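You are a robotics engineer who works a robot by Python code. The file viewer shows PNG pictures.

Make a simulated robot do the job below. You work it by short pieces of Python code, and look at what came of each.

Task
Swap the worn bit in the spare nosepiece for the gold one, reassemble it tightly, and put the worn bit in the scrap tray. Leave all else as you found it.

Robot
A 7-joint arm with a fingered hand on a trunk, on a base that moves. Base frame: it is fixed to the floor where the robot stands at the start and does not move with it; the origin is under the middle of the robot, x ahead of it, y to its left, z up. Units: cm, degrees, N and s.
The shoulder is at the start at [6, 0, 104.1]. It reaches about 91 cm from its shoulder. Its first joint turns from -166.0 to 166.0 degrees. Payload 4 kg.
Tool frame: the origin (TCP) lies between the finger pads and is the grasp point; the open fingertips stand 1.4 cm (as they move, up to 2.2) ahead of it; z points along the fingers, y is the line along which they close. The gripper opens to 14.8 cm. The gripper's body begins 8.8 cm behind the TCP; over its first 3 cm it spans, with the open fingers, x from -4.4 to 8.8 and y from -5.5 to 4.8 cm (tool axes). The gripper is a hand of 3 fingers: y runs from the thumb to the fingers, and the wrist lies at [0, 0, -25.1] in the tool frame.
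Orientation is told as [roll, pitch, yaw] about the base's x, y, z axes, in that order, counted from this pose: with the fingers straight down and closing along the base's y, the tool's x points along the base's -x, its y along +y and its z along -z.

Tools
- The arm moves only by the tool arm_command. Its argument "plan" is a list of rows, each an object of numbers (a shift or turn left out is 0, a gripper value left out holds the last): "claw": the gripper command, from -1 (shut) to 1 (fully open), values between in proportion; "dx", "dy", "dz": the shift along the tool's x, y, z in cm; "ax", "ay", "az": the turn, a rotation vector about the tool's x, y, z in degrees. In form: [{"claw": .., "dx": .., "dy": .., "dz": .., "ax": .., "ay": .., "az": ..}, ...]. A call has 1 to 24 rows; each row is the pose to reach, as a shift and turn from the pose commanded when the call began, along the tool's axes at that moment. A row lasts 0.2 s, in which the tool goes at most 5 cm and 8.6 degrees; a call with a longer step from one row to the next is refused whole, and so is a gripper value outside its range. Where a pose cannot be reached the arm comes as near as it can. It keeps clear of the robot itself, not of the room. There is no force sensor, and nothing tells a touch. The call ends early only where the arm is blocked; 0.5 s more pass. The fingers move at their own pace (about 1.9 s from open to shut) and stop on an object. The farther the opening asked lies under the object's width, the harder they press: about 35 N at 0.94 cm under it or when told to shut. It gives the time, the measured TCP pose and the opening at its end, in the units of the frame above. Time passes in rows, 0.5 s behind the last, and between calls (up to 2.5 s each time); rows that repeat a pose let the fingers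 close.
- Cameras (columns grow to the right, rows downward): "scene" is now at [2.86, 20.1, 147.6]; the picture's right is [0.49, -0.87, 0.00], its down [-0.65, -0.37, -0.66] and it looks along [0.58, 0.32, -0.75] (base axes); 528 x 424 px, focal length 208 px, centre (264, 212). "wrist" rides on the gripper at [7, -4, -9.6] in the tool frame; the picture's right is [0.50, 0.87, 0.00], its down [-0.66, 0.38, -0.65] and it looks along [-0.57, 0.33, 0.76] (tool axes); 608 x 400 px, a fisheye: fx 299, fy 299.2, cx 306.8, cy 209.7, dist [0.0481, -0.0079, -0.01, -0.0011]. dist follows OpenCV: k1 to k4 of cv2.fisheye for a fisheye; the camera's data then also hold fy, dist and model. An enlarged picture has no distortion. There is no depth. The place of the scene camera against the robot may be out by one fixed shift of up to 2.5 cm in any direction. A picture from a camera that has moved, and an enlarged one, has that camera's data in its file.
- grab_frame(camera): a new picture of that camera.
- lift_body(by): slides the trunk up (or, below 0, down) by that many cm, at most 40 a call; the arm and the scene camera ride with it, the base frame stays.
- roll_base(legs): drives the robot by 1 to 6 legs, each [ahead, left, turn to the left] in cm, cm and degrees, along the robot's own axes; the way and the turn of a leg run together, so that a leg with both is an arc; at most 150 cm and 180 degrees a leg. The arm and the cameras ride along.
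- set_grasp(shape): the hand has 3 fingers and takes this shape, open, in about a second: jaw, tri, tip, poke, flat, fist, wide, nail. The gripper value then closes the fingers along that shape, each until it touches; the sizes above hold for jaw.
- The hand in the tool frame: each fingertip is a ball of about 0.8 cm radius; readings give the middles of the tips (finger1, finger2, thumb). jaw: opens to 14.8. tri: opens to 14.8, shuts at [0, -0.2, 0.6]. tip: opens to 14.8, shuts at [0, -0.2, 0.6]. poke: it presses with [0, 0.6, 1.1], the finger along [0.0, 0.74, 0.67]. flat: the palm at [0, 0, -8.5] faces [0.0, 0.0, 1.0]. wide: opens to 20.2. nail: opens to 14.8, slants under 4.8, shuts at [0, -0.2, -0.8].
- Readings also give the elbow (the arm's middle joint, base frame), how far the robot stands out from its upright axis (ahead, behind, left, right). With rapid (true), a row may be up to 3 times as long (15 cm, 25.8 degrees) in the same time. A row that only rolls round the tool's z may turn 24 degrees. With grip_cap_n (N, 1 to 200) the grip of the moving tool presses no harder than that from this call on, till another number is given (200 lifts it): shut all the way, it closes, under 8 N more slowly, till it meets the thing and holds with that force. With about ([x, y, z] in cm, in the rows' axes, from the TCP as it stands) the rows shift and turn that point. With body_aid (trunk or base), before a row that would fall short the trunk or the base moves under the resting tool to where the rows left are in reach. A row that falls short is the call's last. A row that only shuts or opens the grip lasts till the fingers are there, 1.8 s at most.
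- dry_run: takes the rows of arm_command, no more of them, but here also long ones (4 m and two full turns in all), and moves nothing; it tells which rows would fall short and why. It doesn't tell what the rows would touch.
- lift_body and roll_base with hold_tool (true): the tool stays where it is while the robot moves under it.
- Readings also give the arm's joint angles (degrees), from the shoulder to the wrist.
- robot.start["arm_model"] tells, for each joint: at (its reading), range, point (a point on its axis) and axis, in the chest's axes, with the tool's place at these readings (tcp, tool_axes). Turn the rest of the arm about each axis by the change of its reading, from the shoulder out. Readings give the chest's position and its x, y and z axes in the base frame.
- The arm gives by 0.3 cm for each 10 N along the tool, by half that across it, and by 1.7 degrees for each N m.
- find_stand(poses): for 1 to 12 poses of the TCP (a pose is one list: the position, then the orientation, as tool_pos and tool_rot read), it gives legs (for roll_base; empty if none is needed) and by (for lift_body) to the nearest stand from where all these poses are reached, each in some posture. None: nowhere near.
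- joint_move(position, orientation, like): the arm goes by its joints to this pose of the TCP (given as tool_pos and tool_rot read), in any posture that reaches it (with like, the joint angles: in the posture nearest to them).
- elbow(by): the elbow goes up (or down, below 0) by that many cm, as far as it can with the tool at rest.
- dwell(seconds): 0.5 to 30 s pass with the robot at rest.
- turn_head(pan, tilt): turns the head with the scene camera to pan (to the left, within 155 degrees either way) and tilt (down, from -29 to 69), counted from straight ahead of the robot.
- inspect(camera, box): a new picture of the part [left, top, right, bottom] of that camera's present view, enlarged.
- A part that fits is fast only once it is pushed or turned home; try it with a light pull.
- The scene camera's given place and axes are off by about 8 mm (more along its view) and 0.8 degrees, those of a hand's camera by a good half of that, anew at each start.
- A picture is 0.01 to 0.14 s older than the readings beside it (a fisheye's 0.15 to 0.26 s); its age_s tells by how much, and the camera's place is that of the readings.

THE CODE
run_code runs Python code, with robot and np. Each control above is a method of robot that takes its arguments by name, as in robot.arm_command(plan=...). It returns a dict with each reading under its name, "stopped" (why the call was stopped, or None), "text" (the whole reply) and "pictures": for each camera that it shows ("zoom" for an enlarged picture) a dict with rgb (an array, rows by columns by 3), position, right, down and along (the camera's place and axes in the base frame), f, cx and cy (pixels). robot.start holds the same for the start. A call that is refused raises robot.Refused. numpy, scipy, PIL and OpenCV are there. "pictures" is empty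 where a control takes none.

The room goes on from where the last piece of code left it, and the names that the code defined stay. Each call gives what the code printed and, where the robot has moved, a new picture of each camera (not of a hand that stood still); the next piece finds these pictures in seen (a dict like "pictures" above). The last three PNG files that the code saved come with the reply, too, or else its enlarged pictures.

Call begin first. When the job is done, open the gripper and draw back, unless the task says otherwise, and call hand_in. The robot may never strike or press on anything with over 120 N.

Request:
begin()

```text
The code runs in /workdir/runs/start0.
time_s: 0.0
tool_pos: [33.74, -10.61, 108.69]
tool_rot: [0.1, 0.0, 0.1]
width: 14.81
shape: jaw
fingertips: [[7.06, 4.08, 0.59], [-7.08, 4.1, 0.62], [0.05, -8.23, 0.63]]
joint angles: [-7.3, -11.8, -23.9, 114.0, -4.9, 76.8, -105.1]
elbow: [2.62, -1.91, 137.99]
trunk travel left (down, up): [-47.6, 11.4]
robot x, y, heading: [0.13, 0.03, -0.1]
stands out: [42.0, 28.5, 33.9, 26.1]
chest position: [0.01, -0.03, 104.02]
chest axes: [[1.0, 0.0, 0.0], [0.0, 1.0, 0.0], [0.0, 0.0, 1.0]]
head pan, tilt: [29.4, 48.6]
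at 0 s; pictures: scene, wrist
```

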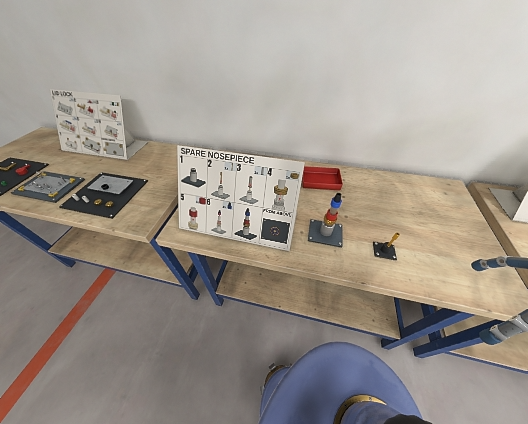

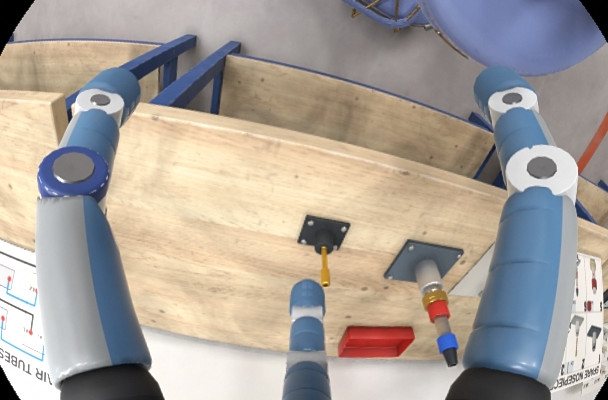

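```python
print(robot.start.keys())
print(robot.start['text'])
print(robot.start['arm_model'])
from PIL import Image
def save(p,name,scale=1):
    im=Image.fromarray(p['rgb'].astype(np.uint8))
    if scale!=1: im=im.resize((int(im.width*scale),int(im.height*scale)),Image.LANCZOS)
    im.save(name)
r=robot.inspect(camera='scene',box=[170,140,310,255])
print(r['text']); z=r['pictures']['zoom']; print({k:(v if k!='rgb' else v.shape) for k,v in z.items()})
save(z,'card.png')
r=robot.inspect(camera='scene',box=[295,160,415,270])
save(r['pictures']['zoom'],'parts.png')
```

```text
dict_keys(['stopped', 'text', 'time_s', 'tool_pos', 'tool_rot', 'width', 'shape', 'fingertips', 'joint angles', 'elbow', 'trunk travel left (down, up)', 'robot x, y, heading', 'stands out', 'chest position', 'chest axes', 'head pan, tilt', 'pictures', 'arm_model'])
time_s: 0.0
tool_pos: [33.74, -10.61, 108.69]
tool_rot: [0.1, 0.0, 0.1]
width: 14.81
shape: jaw
fingertips: [[7.06, 4.08, 0.59], [-7.08, 4.1, 0.62], [0.05, -8.23, 0.63]]
joint angles: [-7.3, -11.8, -23.9, 114.0, -4.9, 76.8, -105.1]
elbow: [2.62, -1.91, 137.99]
trunk travel left (down, up): [-47.6, 11.4]
robot x, y, heading: [0.13, 0.03, -0.1]
stands out: [42.0, 28.5, 33.9, 26.1]
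chest position: [0.01, -0.03, 104.02]
chest axes: [[1.0, 0.0, 0.0], [0.0, 1.0, 0.0], [0.0, 0.0, 1.0]]
head pan, tilt: [29.4, 48.6]
{'at': [-7.32, -11.8, -23.94, 114.04, -4.89, 76.81, -105.05], 'range': [[-164.0, 164.0], [-84.0, 118.0], [-147.0, 147.0], [2.0, 147.0], [-164.0, 164.0], [-115.0, 115.0], [-172.0, 172.0]], 'point': [[6.0, 0.0, -16.17], [6.0, 0.0, 0.02], [3.95, -0.27, 9.9], [2.6, -1.94, 33.65], [13.05, -5.07, 34.83], [33.73, -10.63, 29.82], [33.73, -10.63, 22.82]], 'axis': [[0.0, 0.0, -1.0], [-0.1274, 0.9918, 0.0], [-0.2029, -0.0261, 0.9789], [0.2774, 0.9572, 0.083], [0.9403, -0.2528, -0.2281], [0.2596, 0.9657, 0.0001], [0.0001, 0.0001, -1.0]], 'slides': [False, False, False, False, False, False, False], 'tcp': [33.73, -10.63, 4.75], 'tool_axes': [[-1.0, -0.0001, -0.0001], [-0.0001, 1.0, 0.0001], [0.0001, 0.0001, -1.0]]}
3.69 times; it has an f, cx and cy of its own
{'position': array([  2.86,  20.1 , 147.6 ]), 'right': array([ 0.4913, -0.871 ,  0.    ]), 'down': array([-0.6533, -0.3686, -0.6613]), 'along': array([ 0.576 ,  0.3249, -0.7501]), 'f': 768.8, 'cx': 352.5, 'cy': 265.5, 'age_s': 0.029, 'rgb': (424, 528, 3)}
at 0 s; pictures: card.png, parts.png
```

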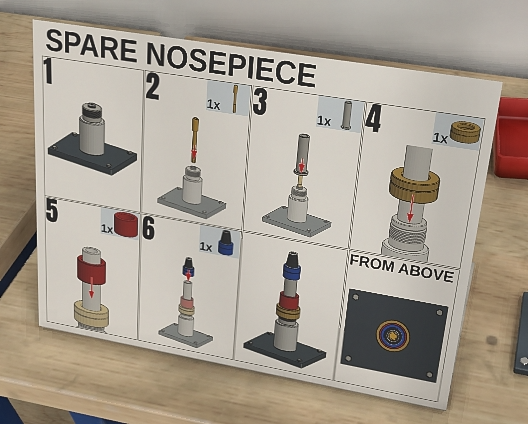

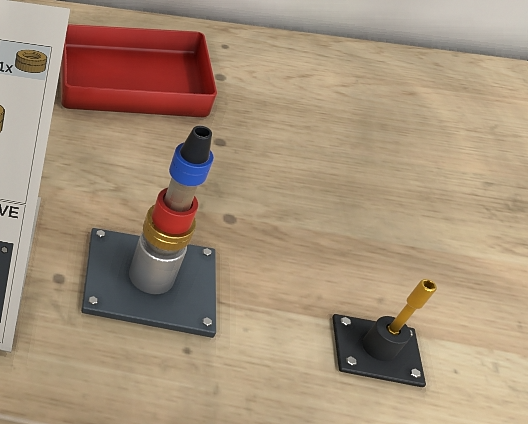

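```python
r=robot.inspect(camera='scene',box=[178,153,243,200]); save(r['pictures']['zoom'],'c1.png',2)
r=robot.inspect(camera='scene',box=[235,160,305,215]); save(r['pictures']['zoom'],'c2.png',2)
r=robot.inspect(camera='scene',box=[178,190,265,245]); save(r['pictures']['zoom'],'c3.png',2)
```

```text
at 0 s; pictures: c1.png, c2.png, c3.png
```

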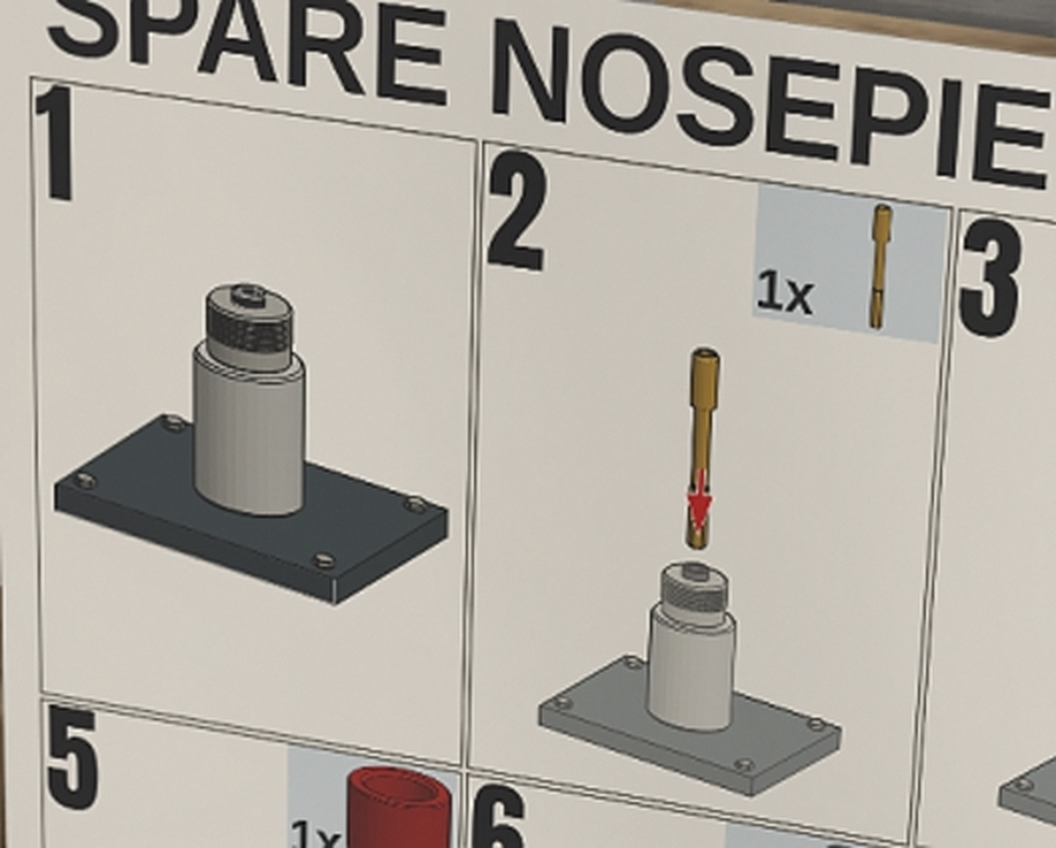

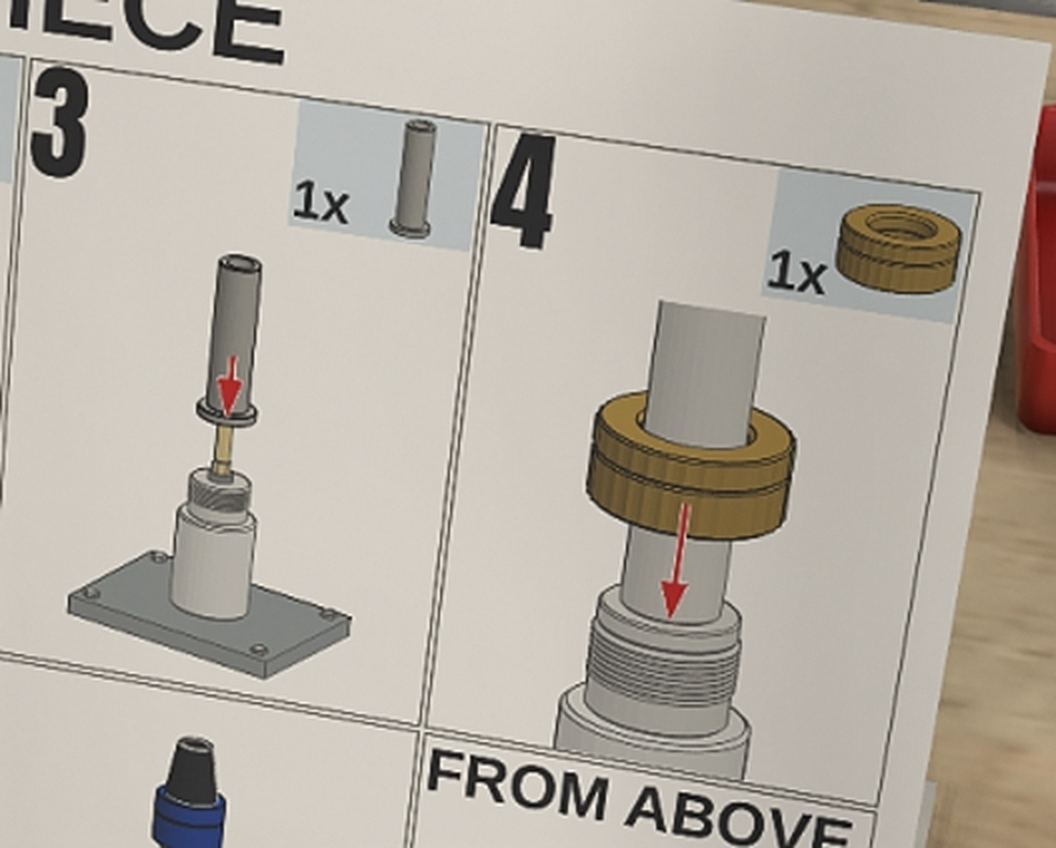

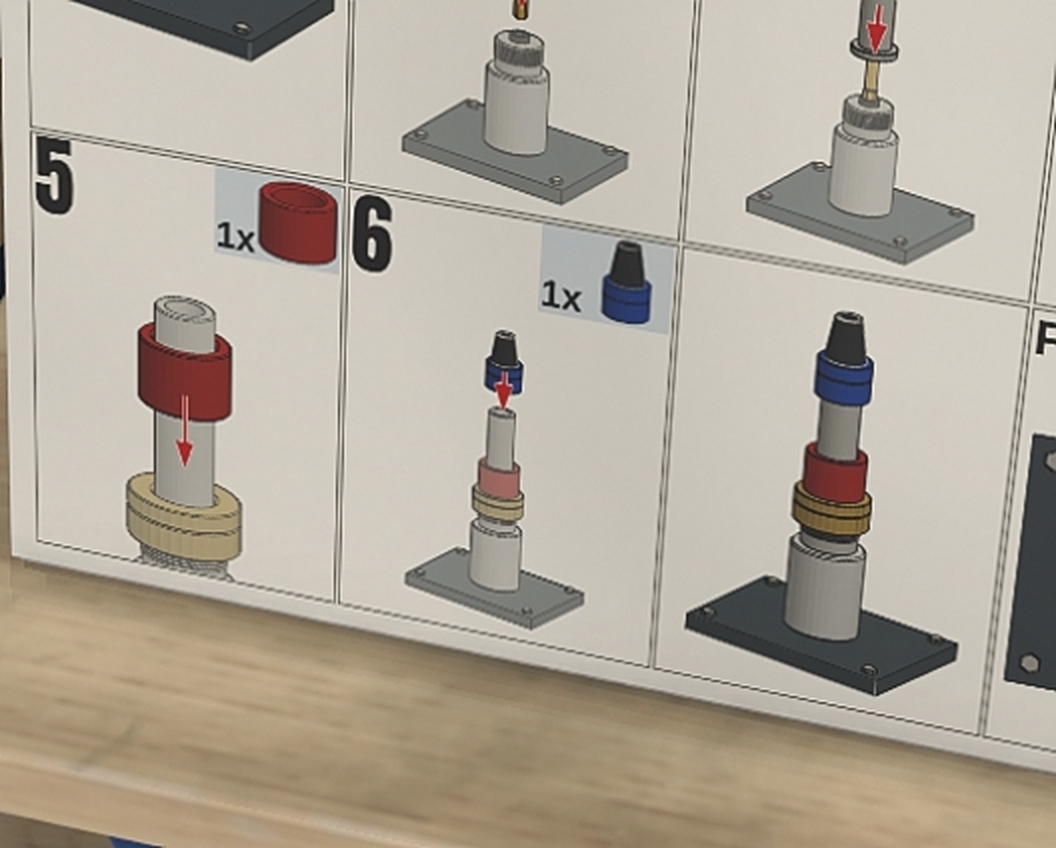

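```python
import cv2, time
from scipy.spatial.transform import Rotation as Rot
np.set_printoptions(precision=3,suppress=True)
def meta(p): return {k:(v if k!='rgb' else v.shape) for k,v in p.items()}
print(meta(robot.start['pictures']['wrist']))
w1=robot.inspect(camera='wrist',box=[370,225,500,375])['pictures']['zoom']; print(meta(w1)); save(w1,'a.png',2)
w2=robot.inspect(camera='wrist',box=[275,205,375,295])['pictures']['zoom']; print(meta(w2)); save(w2,'b.png',2)
s1=robot.inspect(camera='scene',box=[298,185,368,250])['pictures']['zoom']; print(meta(s1)); save(s1,'c.png',2)
```

```text
{'position': array([ 26.75, -14.78, 118.3 ]), 'right': array([-0.501,  0.865, -0.001]), 'down': array([0.654, 0.379, 0.654]), 'along': array([ 0.566,  0.327, -0.756]), 'f': 299.0, 'cx': 306.8, 'cy': 209.7, 'fy': 299.2, 'dist': array([ 0.048, -0.008, -0.01 , -0.001]), 'model': 'fisheye', 'age_s': 0.188, 'rgb': (400, 608, 3)}
{'position': array([ 26.75, -14.78, 118.3 ]), 'right': array([-0.501,  0.865, -0.001]), 'down': array([0.654, 0.379, 0.654]), 'along': array([ 0.566,  0.327, -0.756]), 'f': 925.7, 'cx': -179.0, 'cy': -48.2, 'age_s': 0.188, 'rgb': (608, 608, 3)}
{'position': array([ 26.75, -14.78, 118.3 ]), 'right': array([-0.501,  0.865, -0.001]), 'down': array([0.654, 0.379, 0.654]), 'along': array([ 0.566,  0.327, -0.756]), 'f': 1753.7, 'cx': 191.8, 'cy': 57.8, 'age_s': 0.188, 'rgb': (608, 608, 3)}
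{'position': array([  2.86,  20.1 , 147.6 ]), 'right': array([ 0.491, -0.871,  0.   ]), 'down': array([-0.653, -0.369, -0.661]), 'along': array([ 0.576,  0.325, -0.75 ]), 'f': 1360.2, 'cx': -186.1, 'cy': 176.1, 'age_s': 0.029, 'rgb': (424, 528, 3)}
at 0 s; pictures: a.png, b.png, c.png
```

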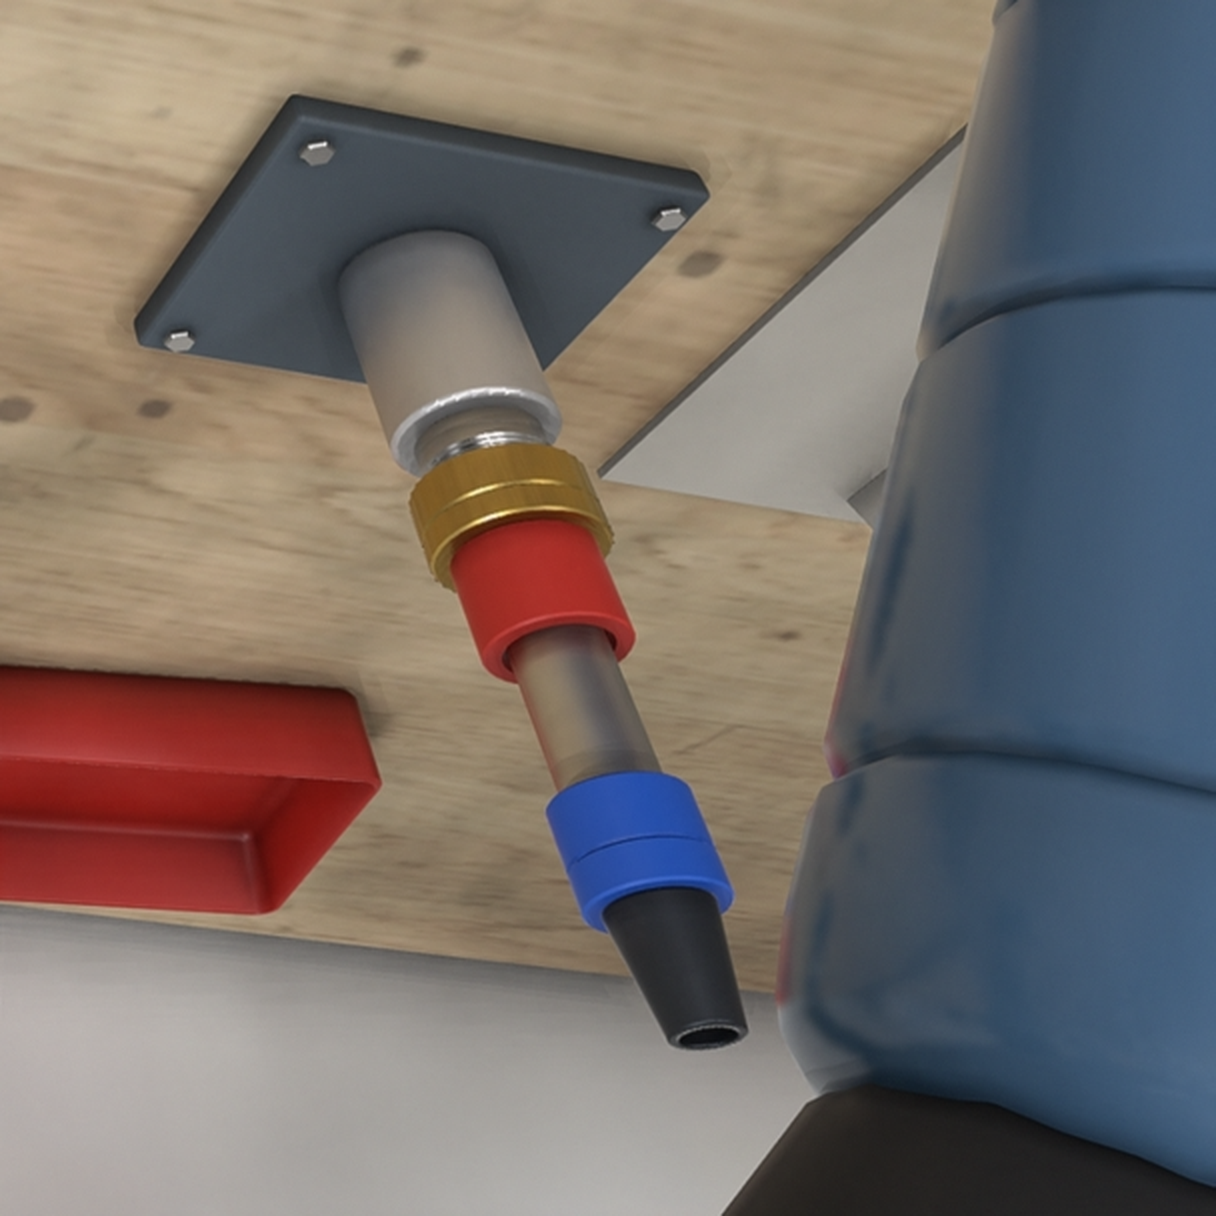

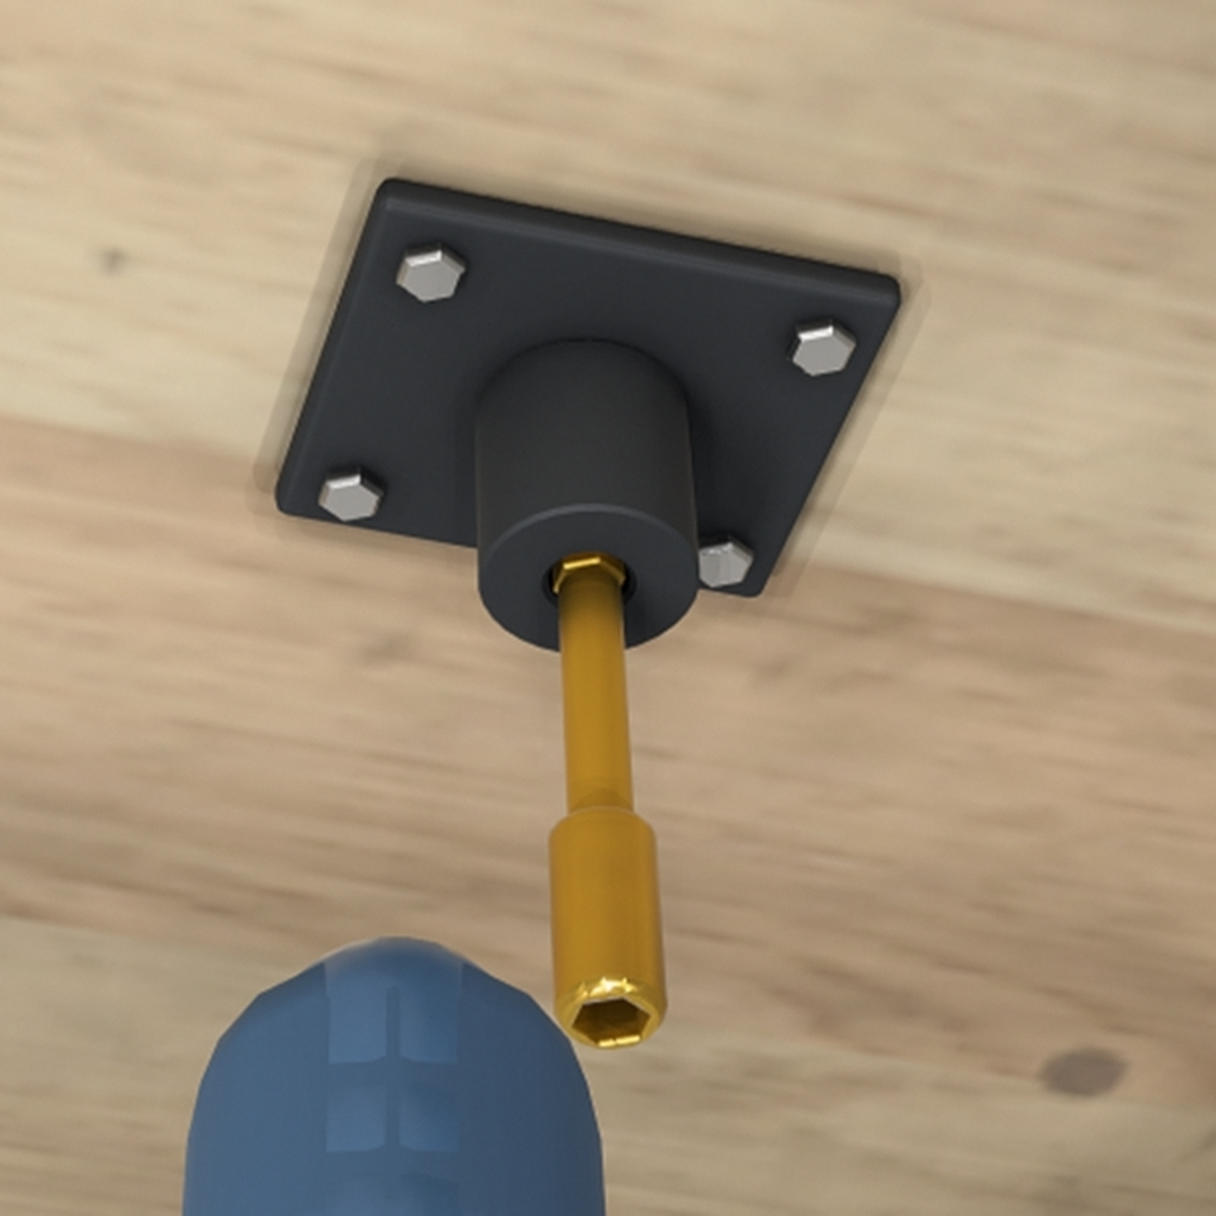

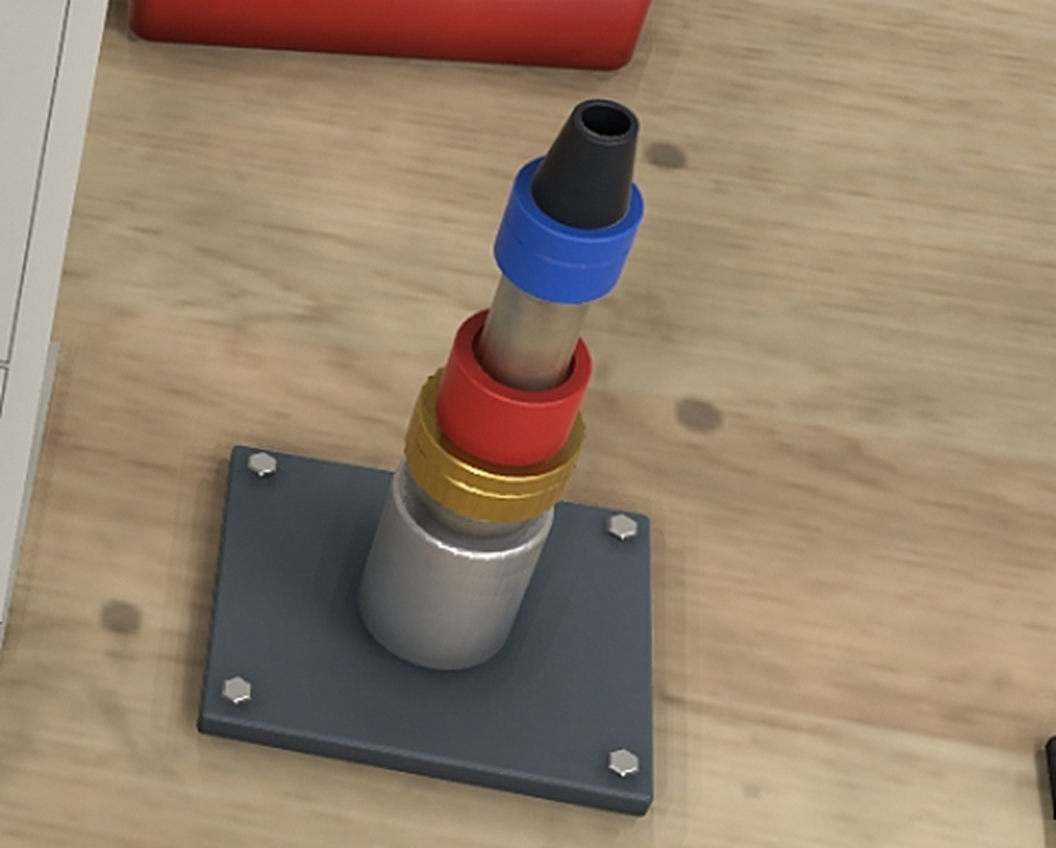

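```python
def ray(p,u,v,s=1):
    u=(u+0.5)/s-0.5; v=(v+0.5)/s-0.5
    if p.get('model')=='fisheye':
        K=np.array([[p['f'],0,p['cx']],[0,p['fy'],p['cy']],[0,0,1.]])
        x,y=cv2.fisheye.undistortPoints(np.array([[[u,v]]],float),K,np.array(p['dist'],float)).ravel()
    else:
        x=(u-p['cx'])/p['f']; y=(v-p['cy'])/p['f']
    d=x*np.array(p['right'])+y*np.array(p['down'])+np.array(p['along'])
    return np.array(p['position'],float), d/np.linalg.norm(d)
def tri(*rays):
    A=np.zeros((3,3));b=np.zeros(3)
    for o,d in rays:
        M=np.eye(3)-np.outer(d,d);A+=M;b+=M@o
    X=np.linalg.solve(A,b)
    return X,[round(float(np.linalg.norm(np.cross(X-o,d))),3) for o,d in rays]
def onz(r,z):
    o,d=r; return o+d*(z-o[2])/d[2]
def proj(p,X,s=1):
    X=np.atleast_2d(X)-np.array(p['position'])
    c=np.stack([X@np.array(p['right']),X@np.array(p['down']),X@np.array(p['along'])],1)
    if p.get('model')=='fisheye':
        r=np.hypot(c[:,0],c[:,1]);th=np.arctan2(r,c[:,2]);k=p['dist']
        td=th*(1+k[0]*th**2+k[1]*th**4+k[2]*th**6+k[3]*th**8)
        uv=np.stack([p['f']*td*c[:,0]/r+p['cx'],p['fy']*td*c[:,1]/r+p['cy']],1)
    else:
        uv=np.stack([p['f']*c[:,0]/c[:,2]+p['cx'],p['f']*c[:,1]/c[:,2]+p['cy']],1)
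    return ((uv+0.5)*s-0.5).squeeze()
print('tip',tri(ray(w1,708,1036,2),ray(s1,604,120,2)))
print('bolt near right',tri(ray(w1,317,154,2),ray(s1,623,762,2)))
print('bolt near left',tri(ray(w1,669,220,2),ray(s1,236,689,2)))
print('bolt far right',tri(ray(w1,179,342,2),ray(s1,622,525,2)))
sp=r['pictures']['zoom']
s2=robot.inspect(camera='scene',box=[295,160,415,270])['pictures']['zoom']
print('gold top',tri(ray(w2,611,1018,2),ray(s2,429,286)))
print('hb1',tri(ray(w2,430,276,2),ray(s2,415,372)))
print('hb2',tri(ray(w2,822,351,2),ray(s2,352,361)))
print('hb3',tri(ray(w2,724,565,2),ray(s2,346,321)))
```

```text
tip (array([ 51.072,  22.788, 105.829]), [0.303, 0.303])
bolt near right (array([48.398, 16.668, 88.217]), [0.323, 0.323])
bolt near left (array([45.729, 26.118, 88.206]), [0.265, 0.265])
bolt far right (array([56.016, 18.87 , 88.174]), [0.316, 0.316])
gold top (array([53.424,  3.236, 96.51 ]), [0.427, 0.427])
hb1 (array([52.021,  0.264, 87.91 ]), [0.472, 0.472])
hb2 (array([50.561,  4.998, 87.985]), [0.408, 0.408])
hb3 (array([54.478,  6.162, 87.922]), [0.419, 0.419])
at 0 s; pictures: 010_zoom.png
```

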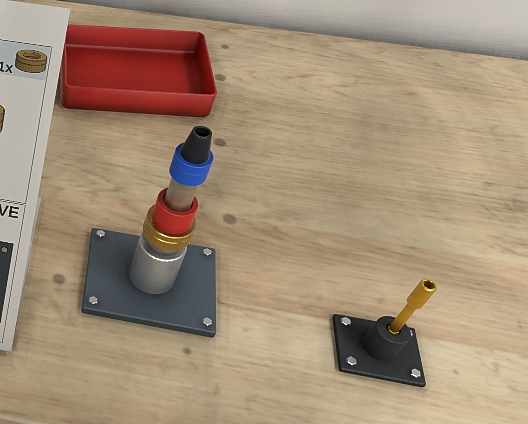

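```python
R0=np.diag([-1.,1.,-1.])
def Rof(rpy): return Rot.from_euler('xyz',rpy,degrees=True).as_matrix()@R0
def rpyof(R): return Rot.from_matrix(R@R0.T).as_euler('xyz',degrees=True)
def brief(r):
    print({k:r.get(k) for k in ['stopped','time_s','tool_pos','tool_rot','width','joint angles']})
sc0=robot.start['pictures']['scene']
card0=robot.inspect(camera='scene',box=[250,145,370,265])['pictures']['zoom']; save(card0,'a.png',2)
r=robot.lift_body(by=10); print(r['text'])
r=robot.turn_head(pan=10,tilt=52); print(r['text']); print(r['pictures'].keys())
```

```text
time_s: 1.8
tool_pos: [33.75, -10.47, 118.73]
tool_rot: [0.1, 0.0, 0.1]
width: 14.81
shape: jaw
fingertips: [[7.06, 4.08, 0.59], [-7.08, 4.1, 0.62], [0.05, -8.23, 0.63]]
joint angles: [-7.5, -11.9, -24.0, 114.0, -4.9, 76.9, -104.9]
elbow: [2.69, -1.99, 147.54]
trunk travel left (down, up): [-57.6, 1.4]
robot x, y, heading: [0.13, 0.03, -0.1]
stands out: [42.0, 28.5, 33.9, 26.1]
chest position: [0.04, 0.05, 113.83]
chest axes: [[1.0, 0.0, 0.0001], [0.0, 1.0, -0.0001], [-0.0001, 0.0001, 1.0]]
head pan, tilt: [29.4, 48.6]
time_s: 3.0
tool_pos: [33.75, -10.47, 118.76]
tool_rot: [0.1, 0.0, 0.1]
width: 14.81
shape: jaw
fingertips: [[7.06, 4.08, 0.59], [-7.08, 4.1, 0.62], [0.05, -8.23, 0.63]]
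joint angles: [-7.5, -11.9, -24.0, 114.0, -4.9, 76.9, -104.9]
elbow: [2.24, -2.28, 147.72]
trunk travel left (down, up): [-57.6, 1.4]
robot x, y, heading: [0.13, 0.03, -0.1]
stands out: [42.0, 28.5, 33.8, 26.1]
chest position: [0.05, 0.04, 113.83]
chest axes: [[1.0, 0.0, 0.0], [0.0, 1.0, 0.0], [0.0, 0.0, 1.0]]
head pan, tilt: [10.1, 52.1]
dict_keys([])
at 3 s; pictures: scene, wrist, a.png
```

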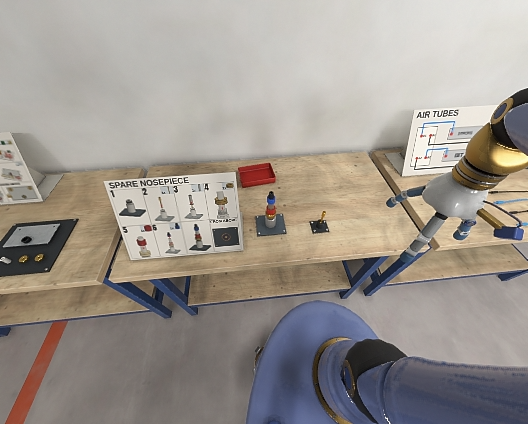

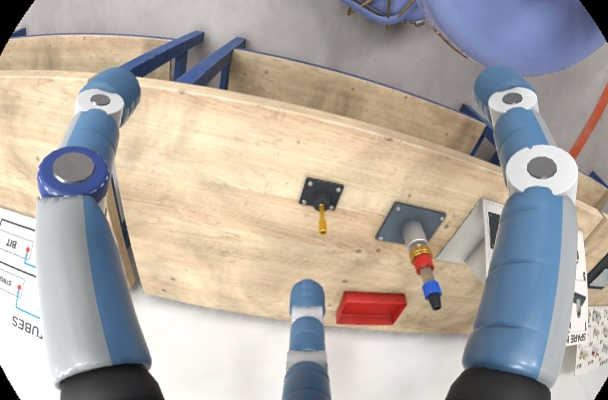

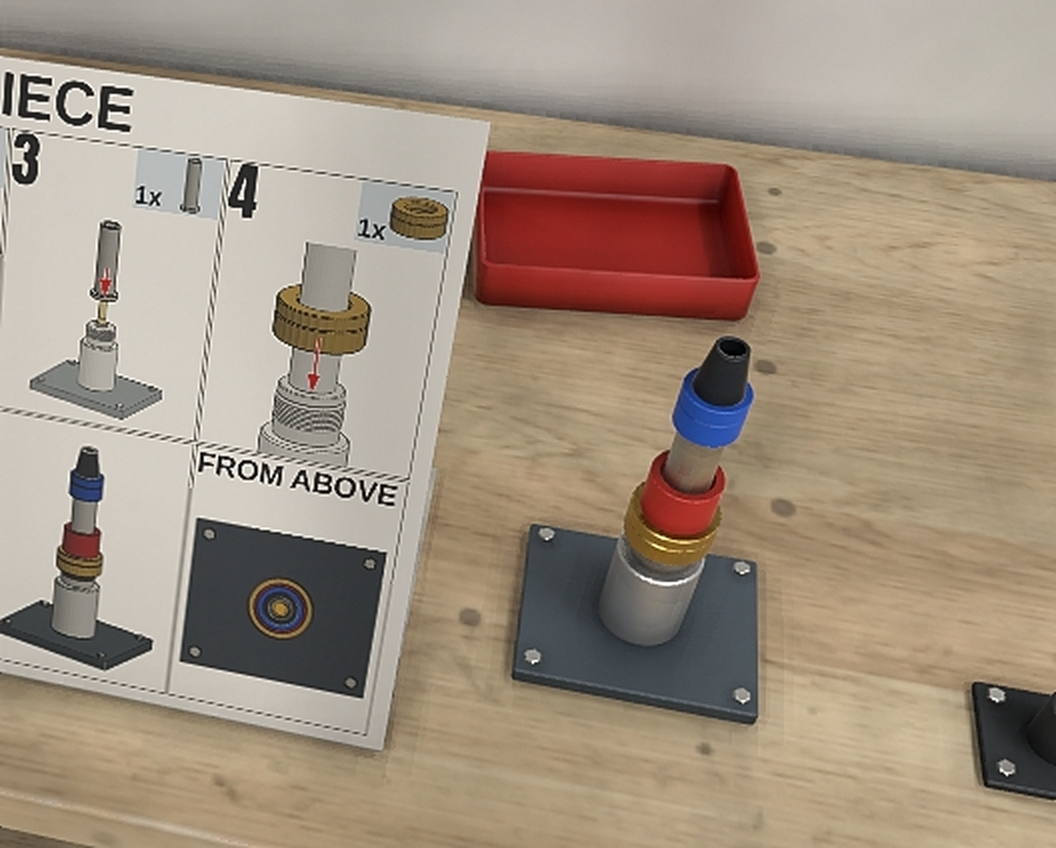

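```python
sc1=seen['scene']; print(meta(sc1))
card1=robot.inspect(camera='scene',box=[205,155,335,260])['pictures']['zoom']; save(card1,'a.png',2)
wz=robot.inspect(camera='wrist',box=[320,180,520,340])['pictures']['zoom']; save(wz,'b.png',2)
print(onz(ray(card0,384,749,2),87.2))
```

```text
{'position': array([  3.53,  16.8 , 156.89]), 'right': array([ 0.175, -0.985,  0.   ]), 'down': array([-0.777, -0.138, -0.615]), 'along': array([ 0.605,  0.108, -0.789]), 'f': 208.5, 'cx': 264.0, 'cy': 212.0, 'age_s': 0.018, 'rgb': (424, 528, 3)}
[38.414 30.43  87.2  ]
at 3 s; pictures: a.png, b.png
```

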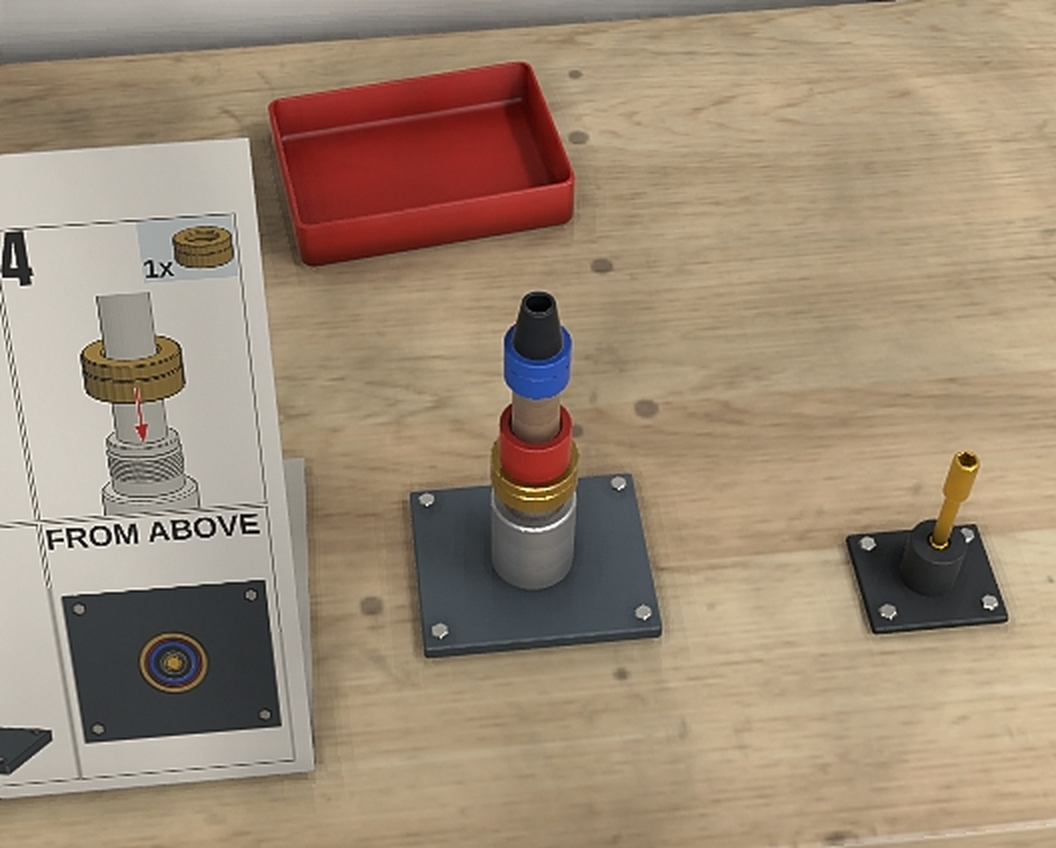

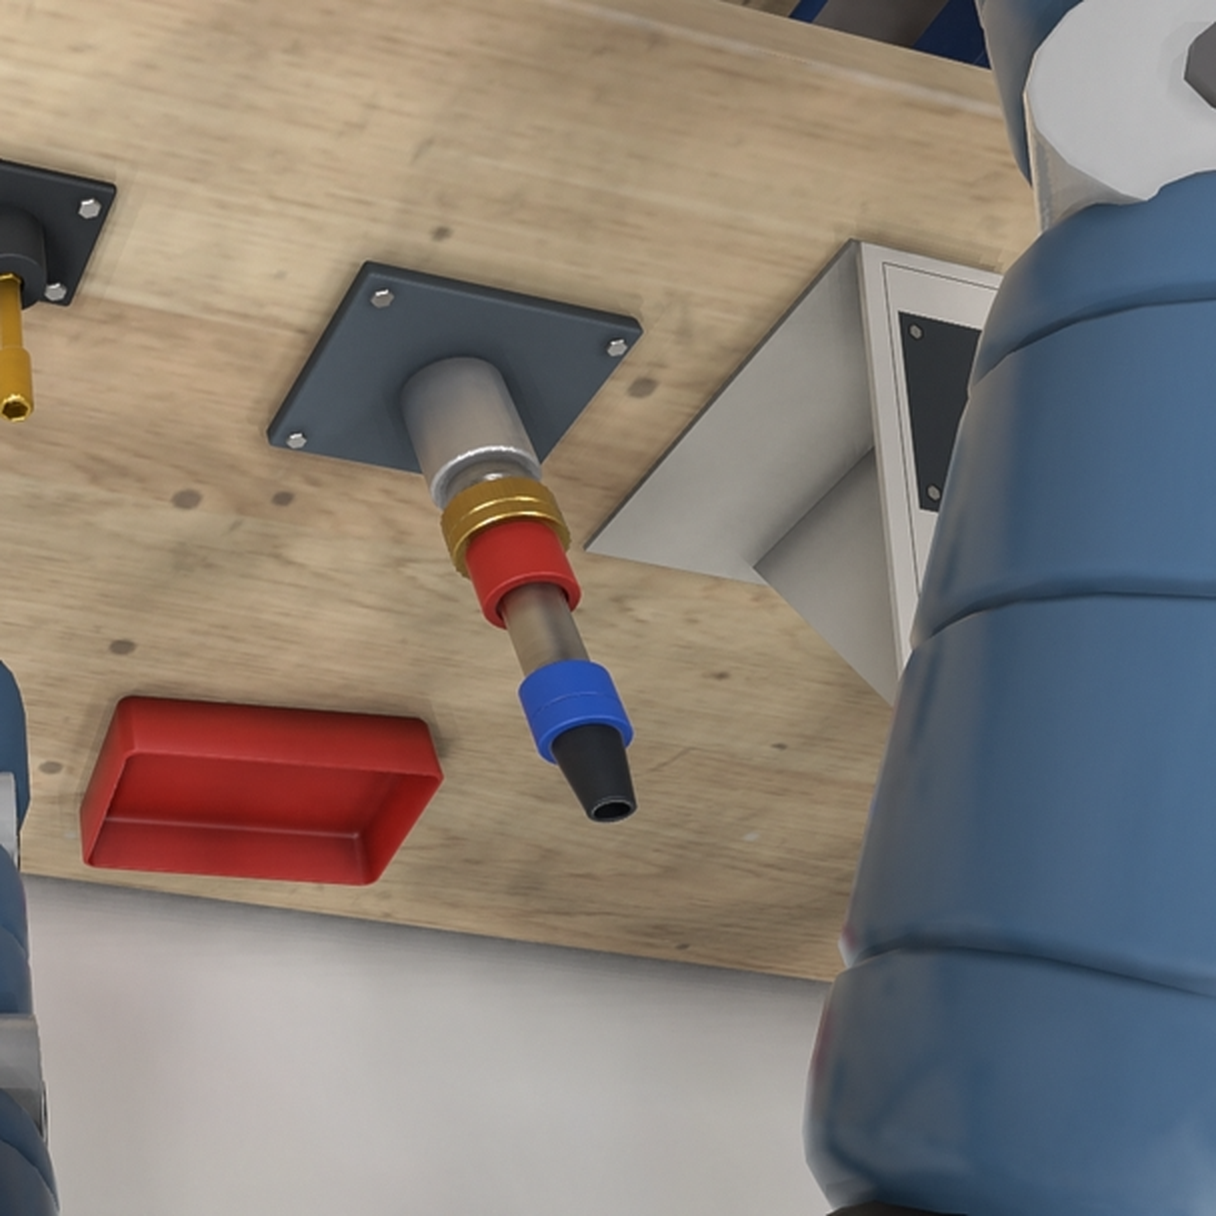

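```python
print('card top',tri(ray(card0,489,121,2),ray(card1,248,138,2)))
print('card bottom',tri(ray(wz,856,241,2),ray(card1,313,771,2)))
print('card foot back',tri(ray(wz,586,548,2),ray(card1,304,459,2)))
print('tray c1',tri(ray(wz,128,755,2),ray(card1,573,181,2)))
print('tray c2',tri(ray(wz,441,777,2),ray(card1,299,226,2)))
print('tray c3',tri(ray(wz,372,882,2),ray(card1,270,103,2)))
print('tray c4',tri(ray(wz,85,864,2),ray(card1,527,63,2)))
print('knot',tri(ray(wz,641,387,2),ray(card1,371,605,2)))
print('tip',tri(ray(wz,611,809,2),ray(card1,538,303,2)), tri(ray(wz,611,809,2),ray(w1,708,1036,2)))
```

```text
card top (array([ 51.195,  34.404, 113.052]), [0.032, 0.032])
card bottom (array([37.786, 30.665, 87.412]), [0.004, 0.004])
card foot back (array([55.354, 35.396, 87.401]), [0.014, 0.014])
tray c1 (array([75.649, 24.202, 90.394]), [0.066, 0.066])
tray c2 (array([69.439, 38.858, 90.366]), [0.143, 0.143])
tray c3 (array([79.364, 43.098, 90.359]), [0.142, 0.142])
tray c4 (array([85.781, 28.496, 90.272]), [0.086, 0.086])
knot (array([47.231, 30.043, 87.079]), [0.038, 0.038])
tip (array([ 51.069,  22.864, 105.862]), [0.135, 0.135]) (array([ 51.415,  23.622, 105.334]), [0.031, 0.031])
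at 3 s; pictures: none, as the robot has not moved
```

```python
class S: pass
S.last=r; S.p=np.array(r['tool_pos'],float); S.R=Rof(r['tool_rot']); S.claw=1.0
def meas(r=None):
    r=r or S.last
    return np.array(r['tool_pos'],float),Rof(r['tool_rot'])
def sync():
    S.p,S.R=meas()
def Ryaw(y): return Rof([0,0,y])
def send(poses,cap=None,claws=None):
    """poses: list of absolute (p,R); chunks of 24"""
    i=0
    while i<len(poses):
        ch=poses[i:i+24]; rows=[]
        for j,(p,R) in enumerate(ch):
            d=S.R.T@(p-S.p); a=Rot.from_matrix(S.R.T@R).as_rotvec(degrees=True)
            row=dict(dx=float(d[0]),dy=float(d[1]),dz=float(d[2]),ax=float(a[0]),ay=float(a[1]),az=float(a[2]))
            if claws is not None:
                row['claw']=float(claws[i+j]); S.claw=float(claws[i+j])
            rows.append(row)
        kw={}
        if cap is not None: kw['grip_cap_n']=cap
        r=robot.arm_command(plan=rows,**kw); S.last=r
        S.p,S.R=ch[-1][0].copy(),ch[-1][1].copy()
        if r['stopped']:
            print('STOPPED',r['text']); sync(); return r
        i+=24
    return r
def path(p0,Ra,p1,Rb,step=2.5,astep=8.0):
    rv=Rot.from_matrix(Ra.T@Rb).as_rotvec()
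    n=int(max(1,np.ceil(np.linalg.norm(p1-p0)/step-1e-6),np.ceil(np.degrees(np.linalg.norm(rv))/astep-1e-6)))
    return [(p0+(p1-p0)*k/n,Ra@Rot.from_rotvec(rv*k/n).as_matrix()) for k in range(1,n+1)]
def move(p=None,yaw=None,R=None,step=2.5,astep=8.0,claw=None,cap=None,hold=0,v=True):
    p=S.p.copy() if p is None else np.array(p,float)
    if R is None: R=S.R.copy() if yaw is None else Ryaw(yaw)
    ps=path(S.p,S.R,p,R,step,astep); ps+=[ps[-1]]*hold
    r=send(ps,cap=cap,claws=None if claw is None else [claw]*len(ps))
    if v: st()
    return r
def st():
    r=S.last; p,R=meas()
    e=Rot.from_matrix(R@S.R.T).as_rotvec(degrees=True)
    print('t',r['time_s'],'pos',p,'rot',r['tool_rot'],'err',p-S.p,e.round(2),'w',r['width'],'q7',r['joint angles'][-1])
def grip(claw,cap=None,n=1,v=True):
    r=send([(S.p.copy(),S.R.copy())]*n,cap=cap,claws=[claw]*n)
    if v: st(); print('  tips',r['fingertips'])
    return r
def zoom(box,cam='wrist'):
    z=robot.inspect(camera=cam,box=[int(round(b)) for b in box])['pictures']['zoom']
    z=dict(z); z['tool']=meas(); return z
r=move([42,8,116],yaw=0); print(r['text'])
```

```text
t 5.3 pos [ 41.82   7.7  115.89] rot [0.0, 0.1, 0.1] err [-0.18 -0.3  -0.11] [-0.   0.1  0.1] w 14.81 q7 -78.0
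time_s: 5.3
tool_pos: [41.82, 7.7, 115.89]
tool_rot: [0.0, 0.1, 0.1]
width: 14.81
shape: jaw
fingertips: [[7.06, 4.08, 0.59], [-7.08, 4.1, 0.62], [0.05, -8.23, 0.63]]
joint angles: [-19.2, 2.0, -7.2, 105.8, 0.2, 72.3, -78.0]
elbow: [10.8, 1.03, 147.69]
joints allow a turn about the tool's z of: [250.0, -90.0]
trunk travel left (down, up): [-57.6, 1.4]
robot x, y, heading: [0.13, 0.03, -0.1]
stands out: [50.1, 28.5, 33.8, 26.1]
chest position: [0.04, 0.04, 113.83]
chest axes: [[1.0, 0.0, 0.0001], [0.0, 1.0, 0.0], [-0.0001, 0.0, 1.0]]
head pan, tilt: [10.1, 52.1]
at 5 s; pictures: scene, wrist
```

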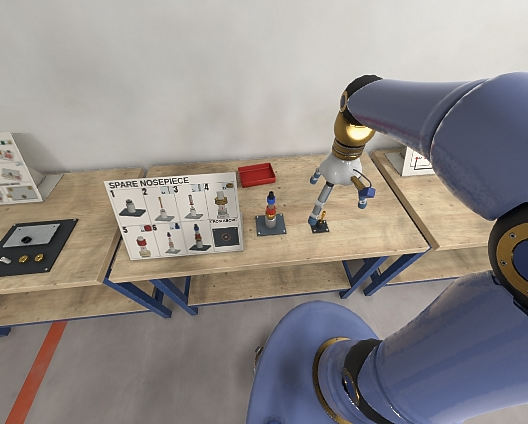

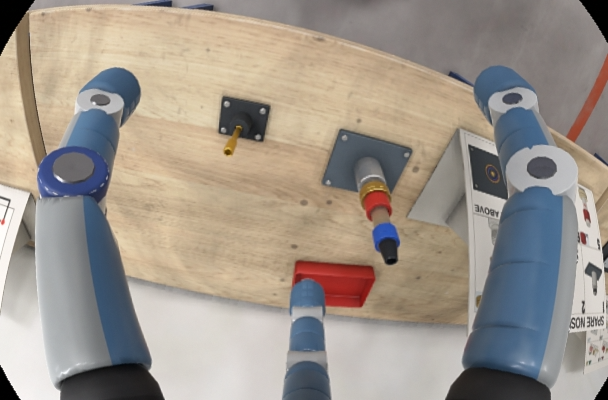

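```python
for i in range(3):
    S.last=robot.dwell(seconds=0.5); st()
save(zoom([290,140,400,235],'scene'),'a.png',2)
```

```text
t 5.8 pos [ 41.8    7.71 115.92] rot [0.1, 0.0, 0.1] err [-0.2  -0.29 -0.08] [0.1 0.  0.1] w 14.81 q7 -78.1
t 6.3 pos [ 41.8    7.7  115.92] rot [0.1, 0.0, 0.1] err [-0.2  -0.3  -0.08] [0.1 0.  0.1] w 14.81 q7 -78.1
t 6.8 pos [ 41.8    7.7  115.92] rot [0.1, 0.0, 0.1] err [-0.2  -0.3  -0.08] [0.1 0.  0.1] w 14.81 q7 -78.1
at 7 s; pictures: scene, wrist, a.png
```

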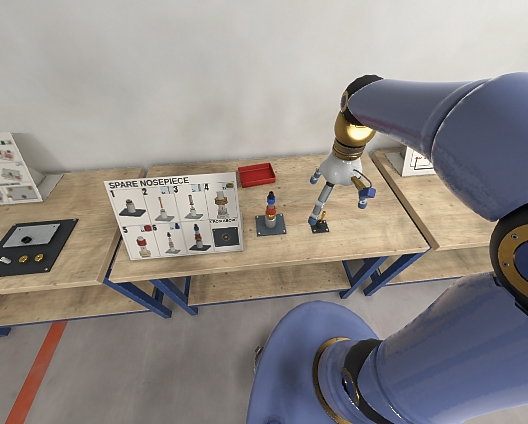

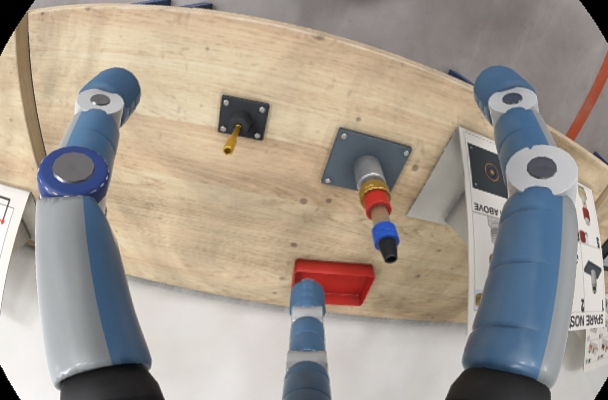

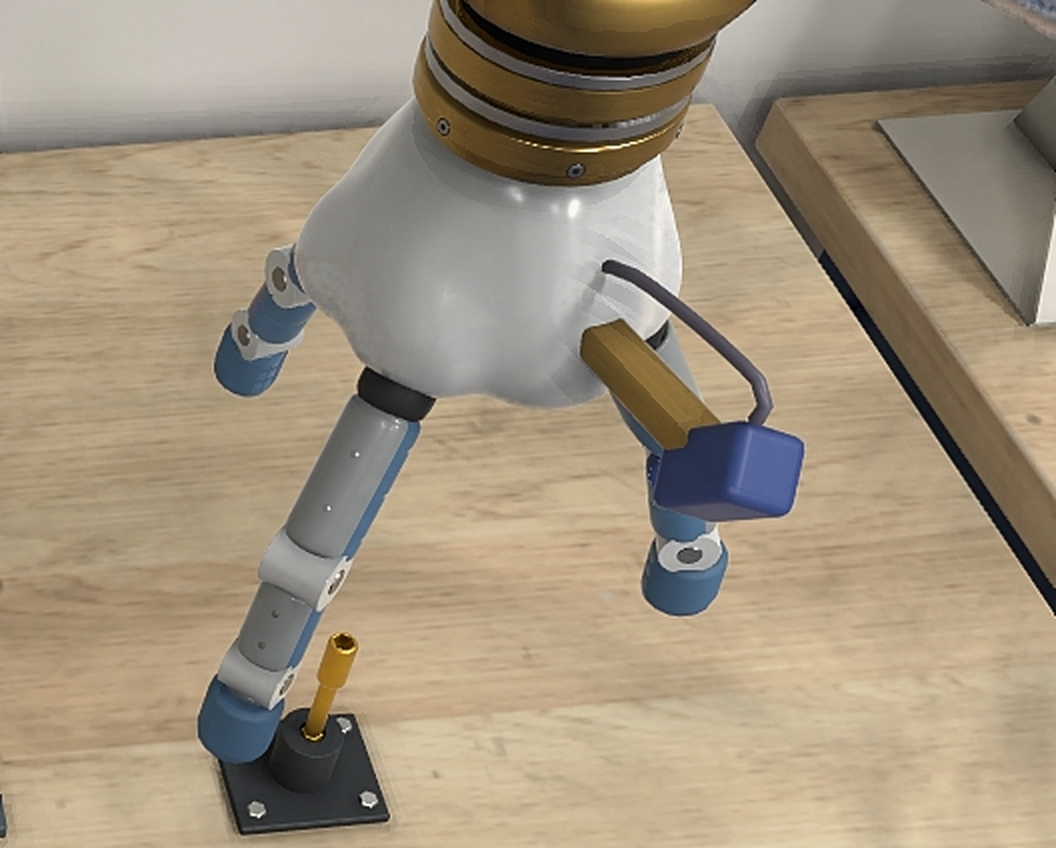

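```python
sync()
views=[]
def take():
    S.last=robot.dwell(seconds=0.5)
    zs=[zoom(b) for b in ([140,20,310,190],[300,20,470,190],[140,170,310,340],[300,170,470,340])]
    views.append(dict(z=zs,tool=meas(),q=S.last['joint angles'])); st()
take()
for p,rpy in [([50,10,114],[0,0,0]),([50,10,114],[0,0,45]),([50,10,114],[0,0,90]),([50,10,114],[0,0,0]),([52,10,114],[0,0,-60]),([52,10,114],[0,0,-120]),([52,10,114],[0,0,-180])]:
    move(p,R=Rof(rpy),v=False); take()
print(views[-1]['z'][0].keys()); print(S.last['text'])
```

```text
t 7.3 pos [ 41.79   7.7  115.92] rot [0.1, 0.0, 0.1] err [-0.01  0.    0.  ] [0. 0. 0.] w 14.81 q7 -78.1
t 9.1 pos [ 50.29  10.15 114.09] rot [0.0, 0.0, 0.0] err [0.29 0.15 0.09] [ 0. -0. -0.] w 14.81 q7 -78.7
t 11.1 pos [ 50.35  10.13 114.05] rot [0.0, 0.0, 44.6] err [0.35 0.13 0.05] [-0.  -0.  -0.4] w 14.81 q7 -121.6
t 13.2 pos [ 50.17  10.2  113.93] rot [0.2, 0.3, 89.8] err [ 0.17  0.2  -0.07] [-0.3  0.2 -0.2] w 14.81 q7 -164.8
t 16.5 pos [ 50.15  10.04 114.14] rot [0.0, 0.0, -0.2] err [0.15 0.04 0.14] [ 0.   0.  -0.2] w 14.81 q7 -78.5
t 19.1 pos [ 52.12  10.03 114.01] rot [0.1, 0.0, -60.1] err [0.12 0.03 0.01] [ 0.05 -0.09 -0.1 ] w 14.81 q7 -21.8
t 21.7 pos [ 52.19  10.12 114.08] rot [0.0, -0.3, -120.3] err [0.19 0.12 0.08] [-0.26  0.15 -0.3 ] w 14.81 q7 34.9
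t 24.2 pos [ 52.23  10.09 114.06] rot [0.2, -0.1, 179.8] err [0.23 0.09 0.06] [-0.2  0.1 -0.2] w 14.81 q7 91.5
dict_keys(['position', 'right', 'down', 'along', 'f', 'cx', 'cy', 'age_s', 'rgb', 'tool'])
time_s: 24.2
tool_pos: [52.23, 10.09, 114.06]
tool_rot: [0.2, -0.1, 179.8]
width: 14.81
shape: jaw
fingertips: [[7.06, 4.08, 0.59], [-7.08, 4.1, 0.62], [0.05, -8.23, 0.63]]
joint angles: [-38.8, 23.9, -36.4, 85.0, 14.2, 75.9, 91.5]
elbow: [20.2, 8.36, 143.69]
trunk travel left (down, up): [-57.6, 1.4]
robot x, y, heading: [0.13, 0.03, -0.1]
stands out: [61.7, 28.5, 33.8, 26.1]
chest position: [-0.02, 0.03, 113.87]
chest axes: [[1.0, 0.0, -0.0001], [0.0, 1.0, -0.0001], [0.0001, 0.0001, 1.0]]
head pan, tilt: [10.1, 52.1]
at 24 s; pictures: scene, wrist, 068_zoom.png, 069_zoom.png, 070_zoom.png
```

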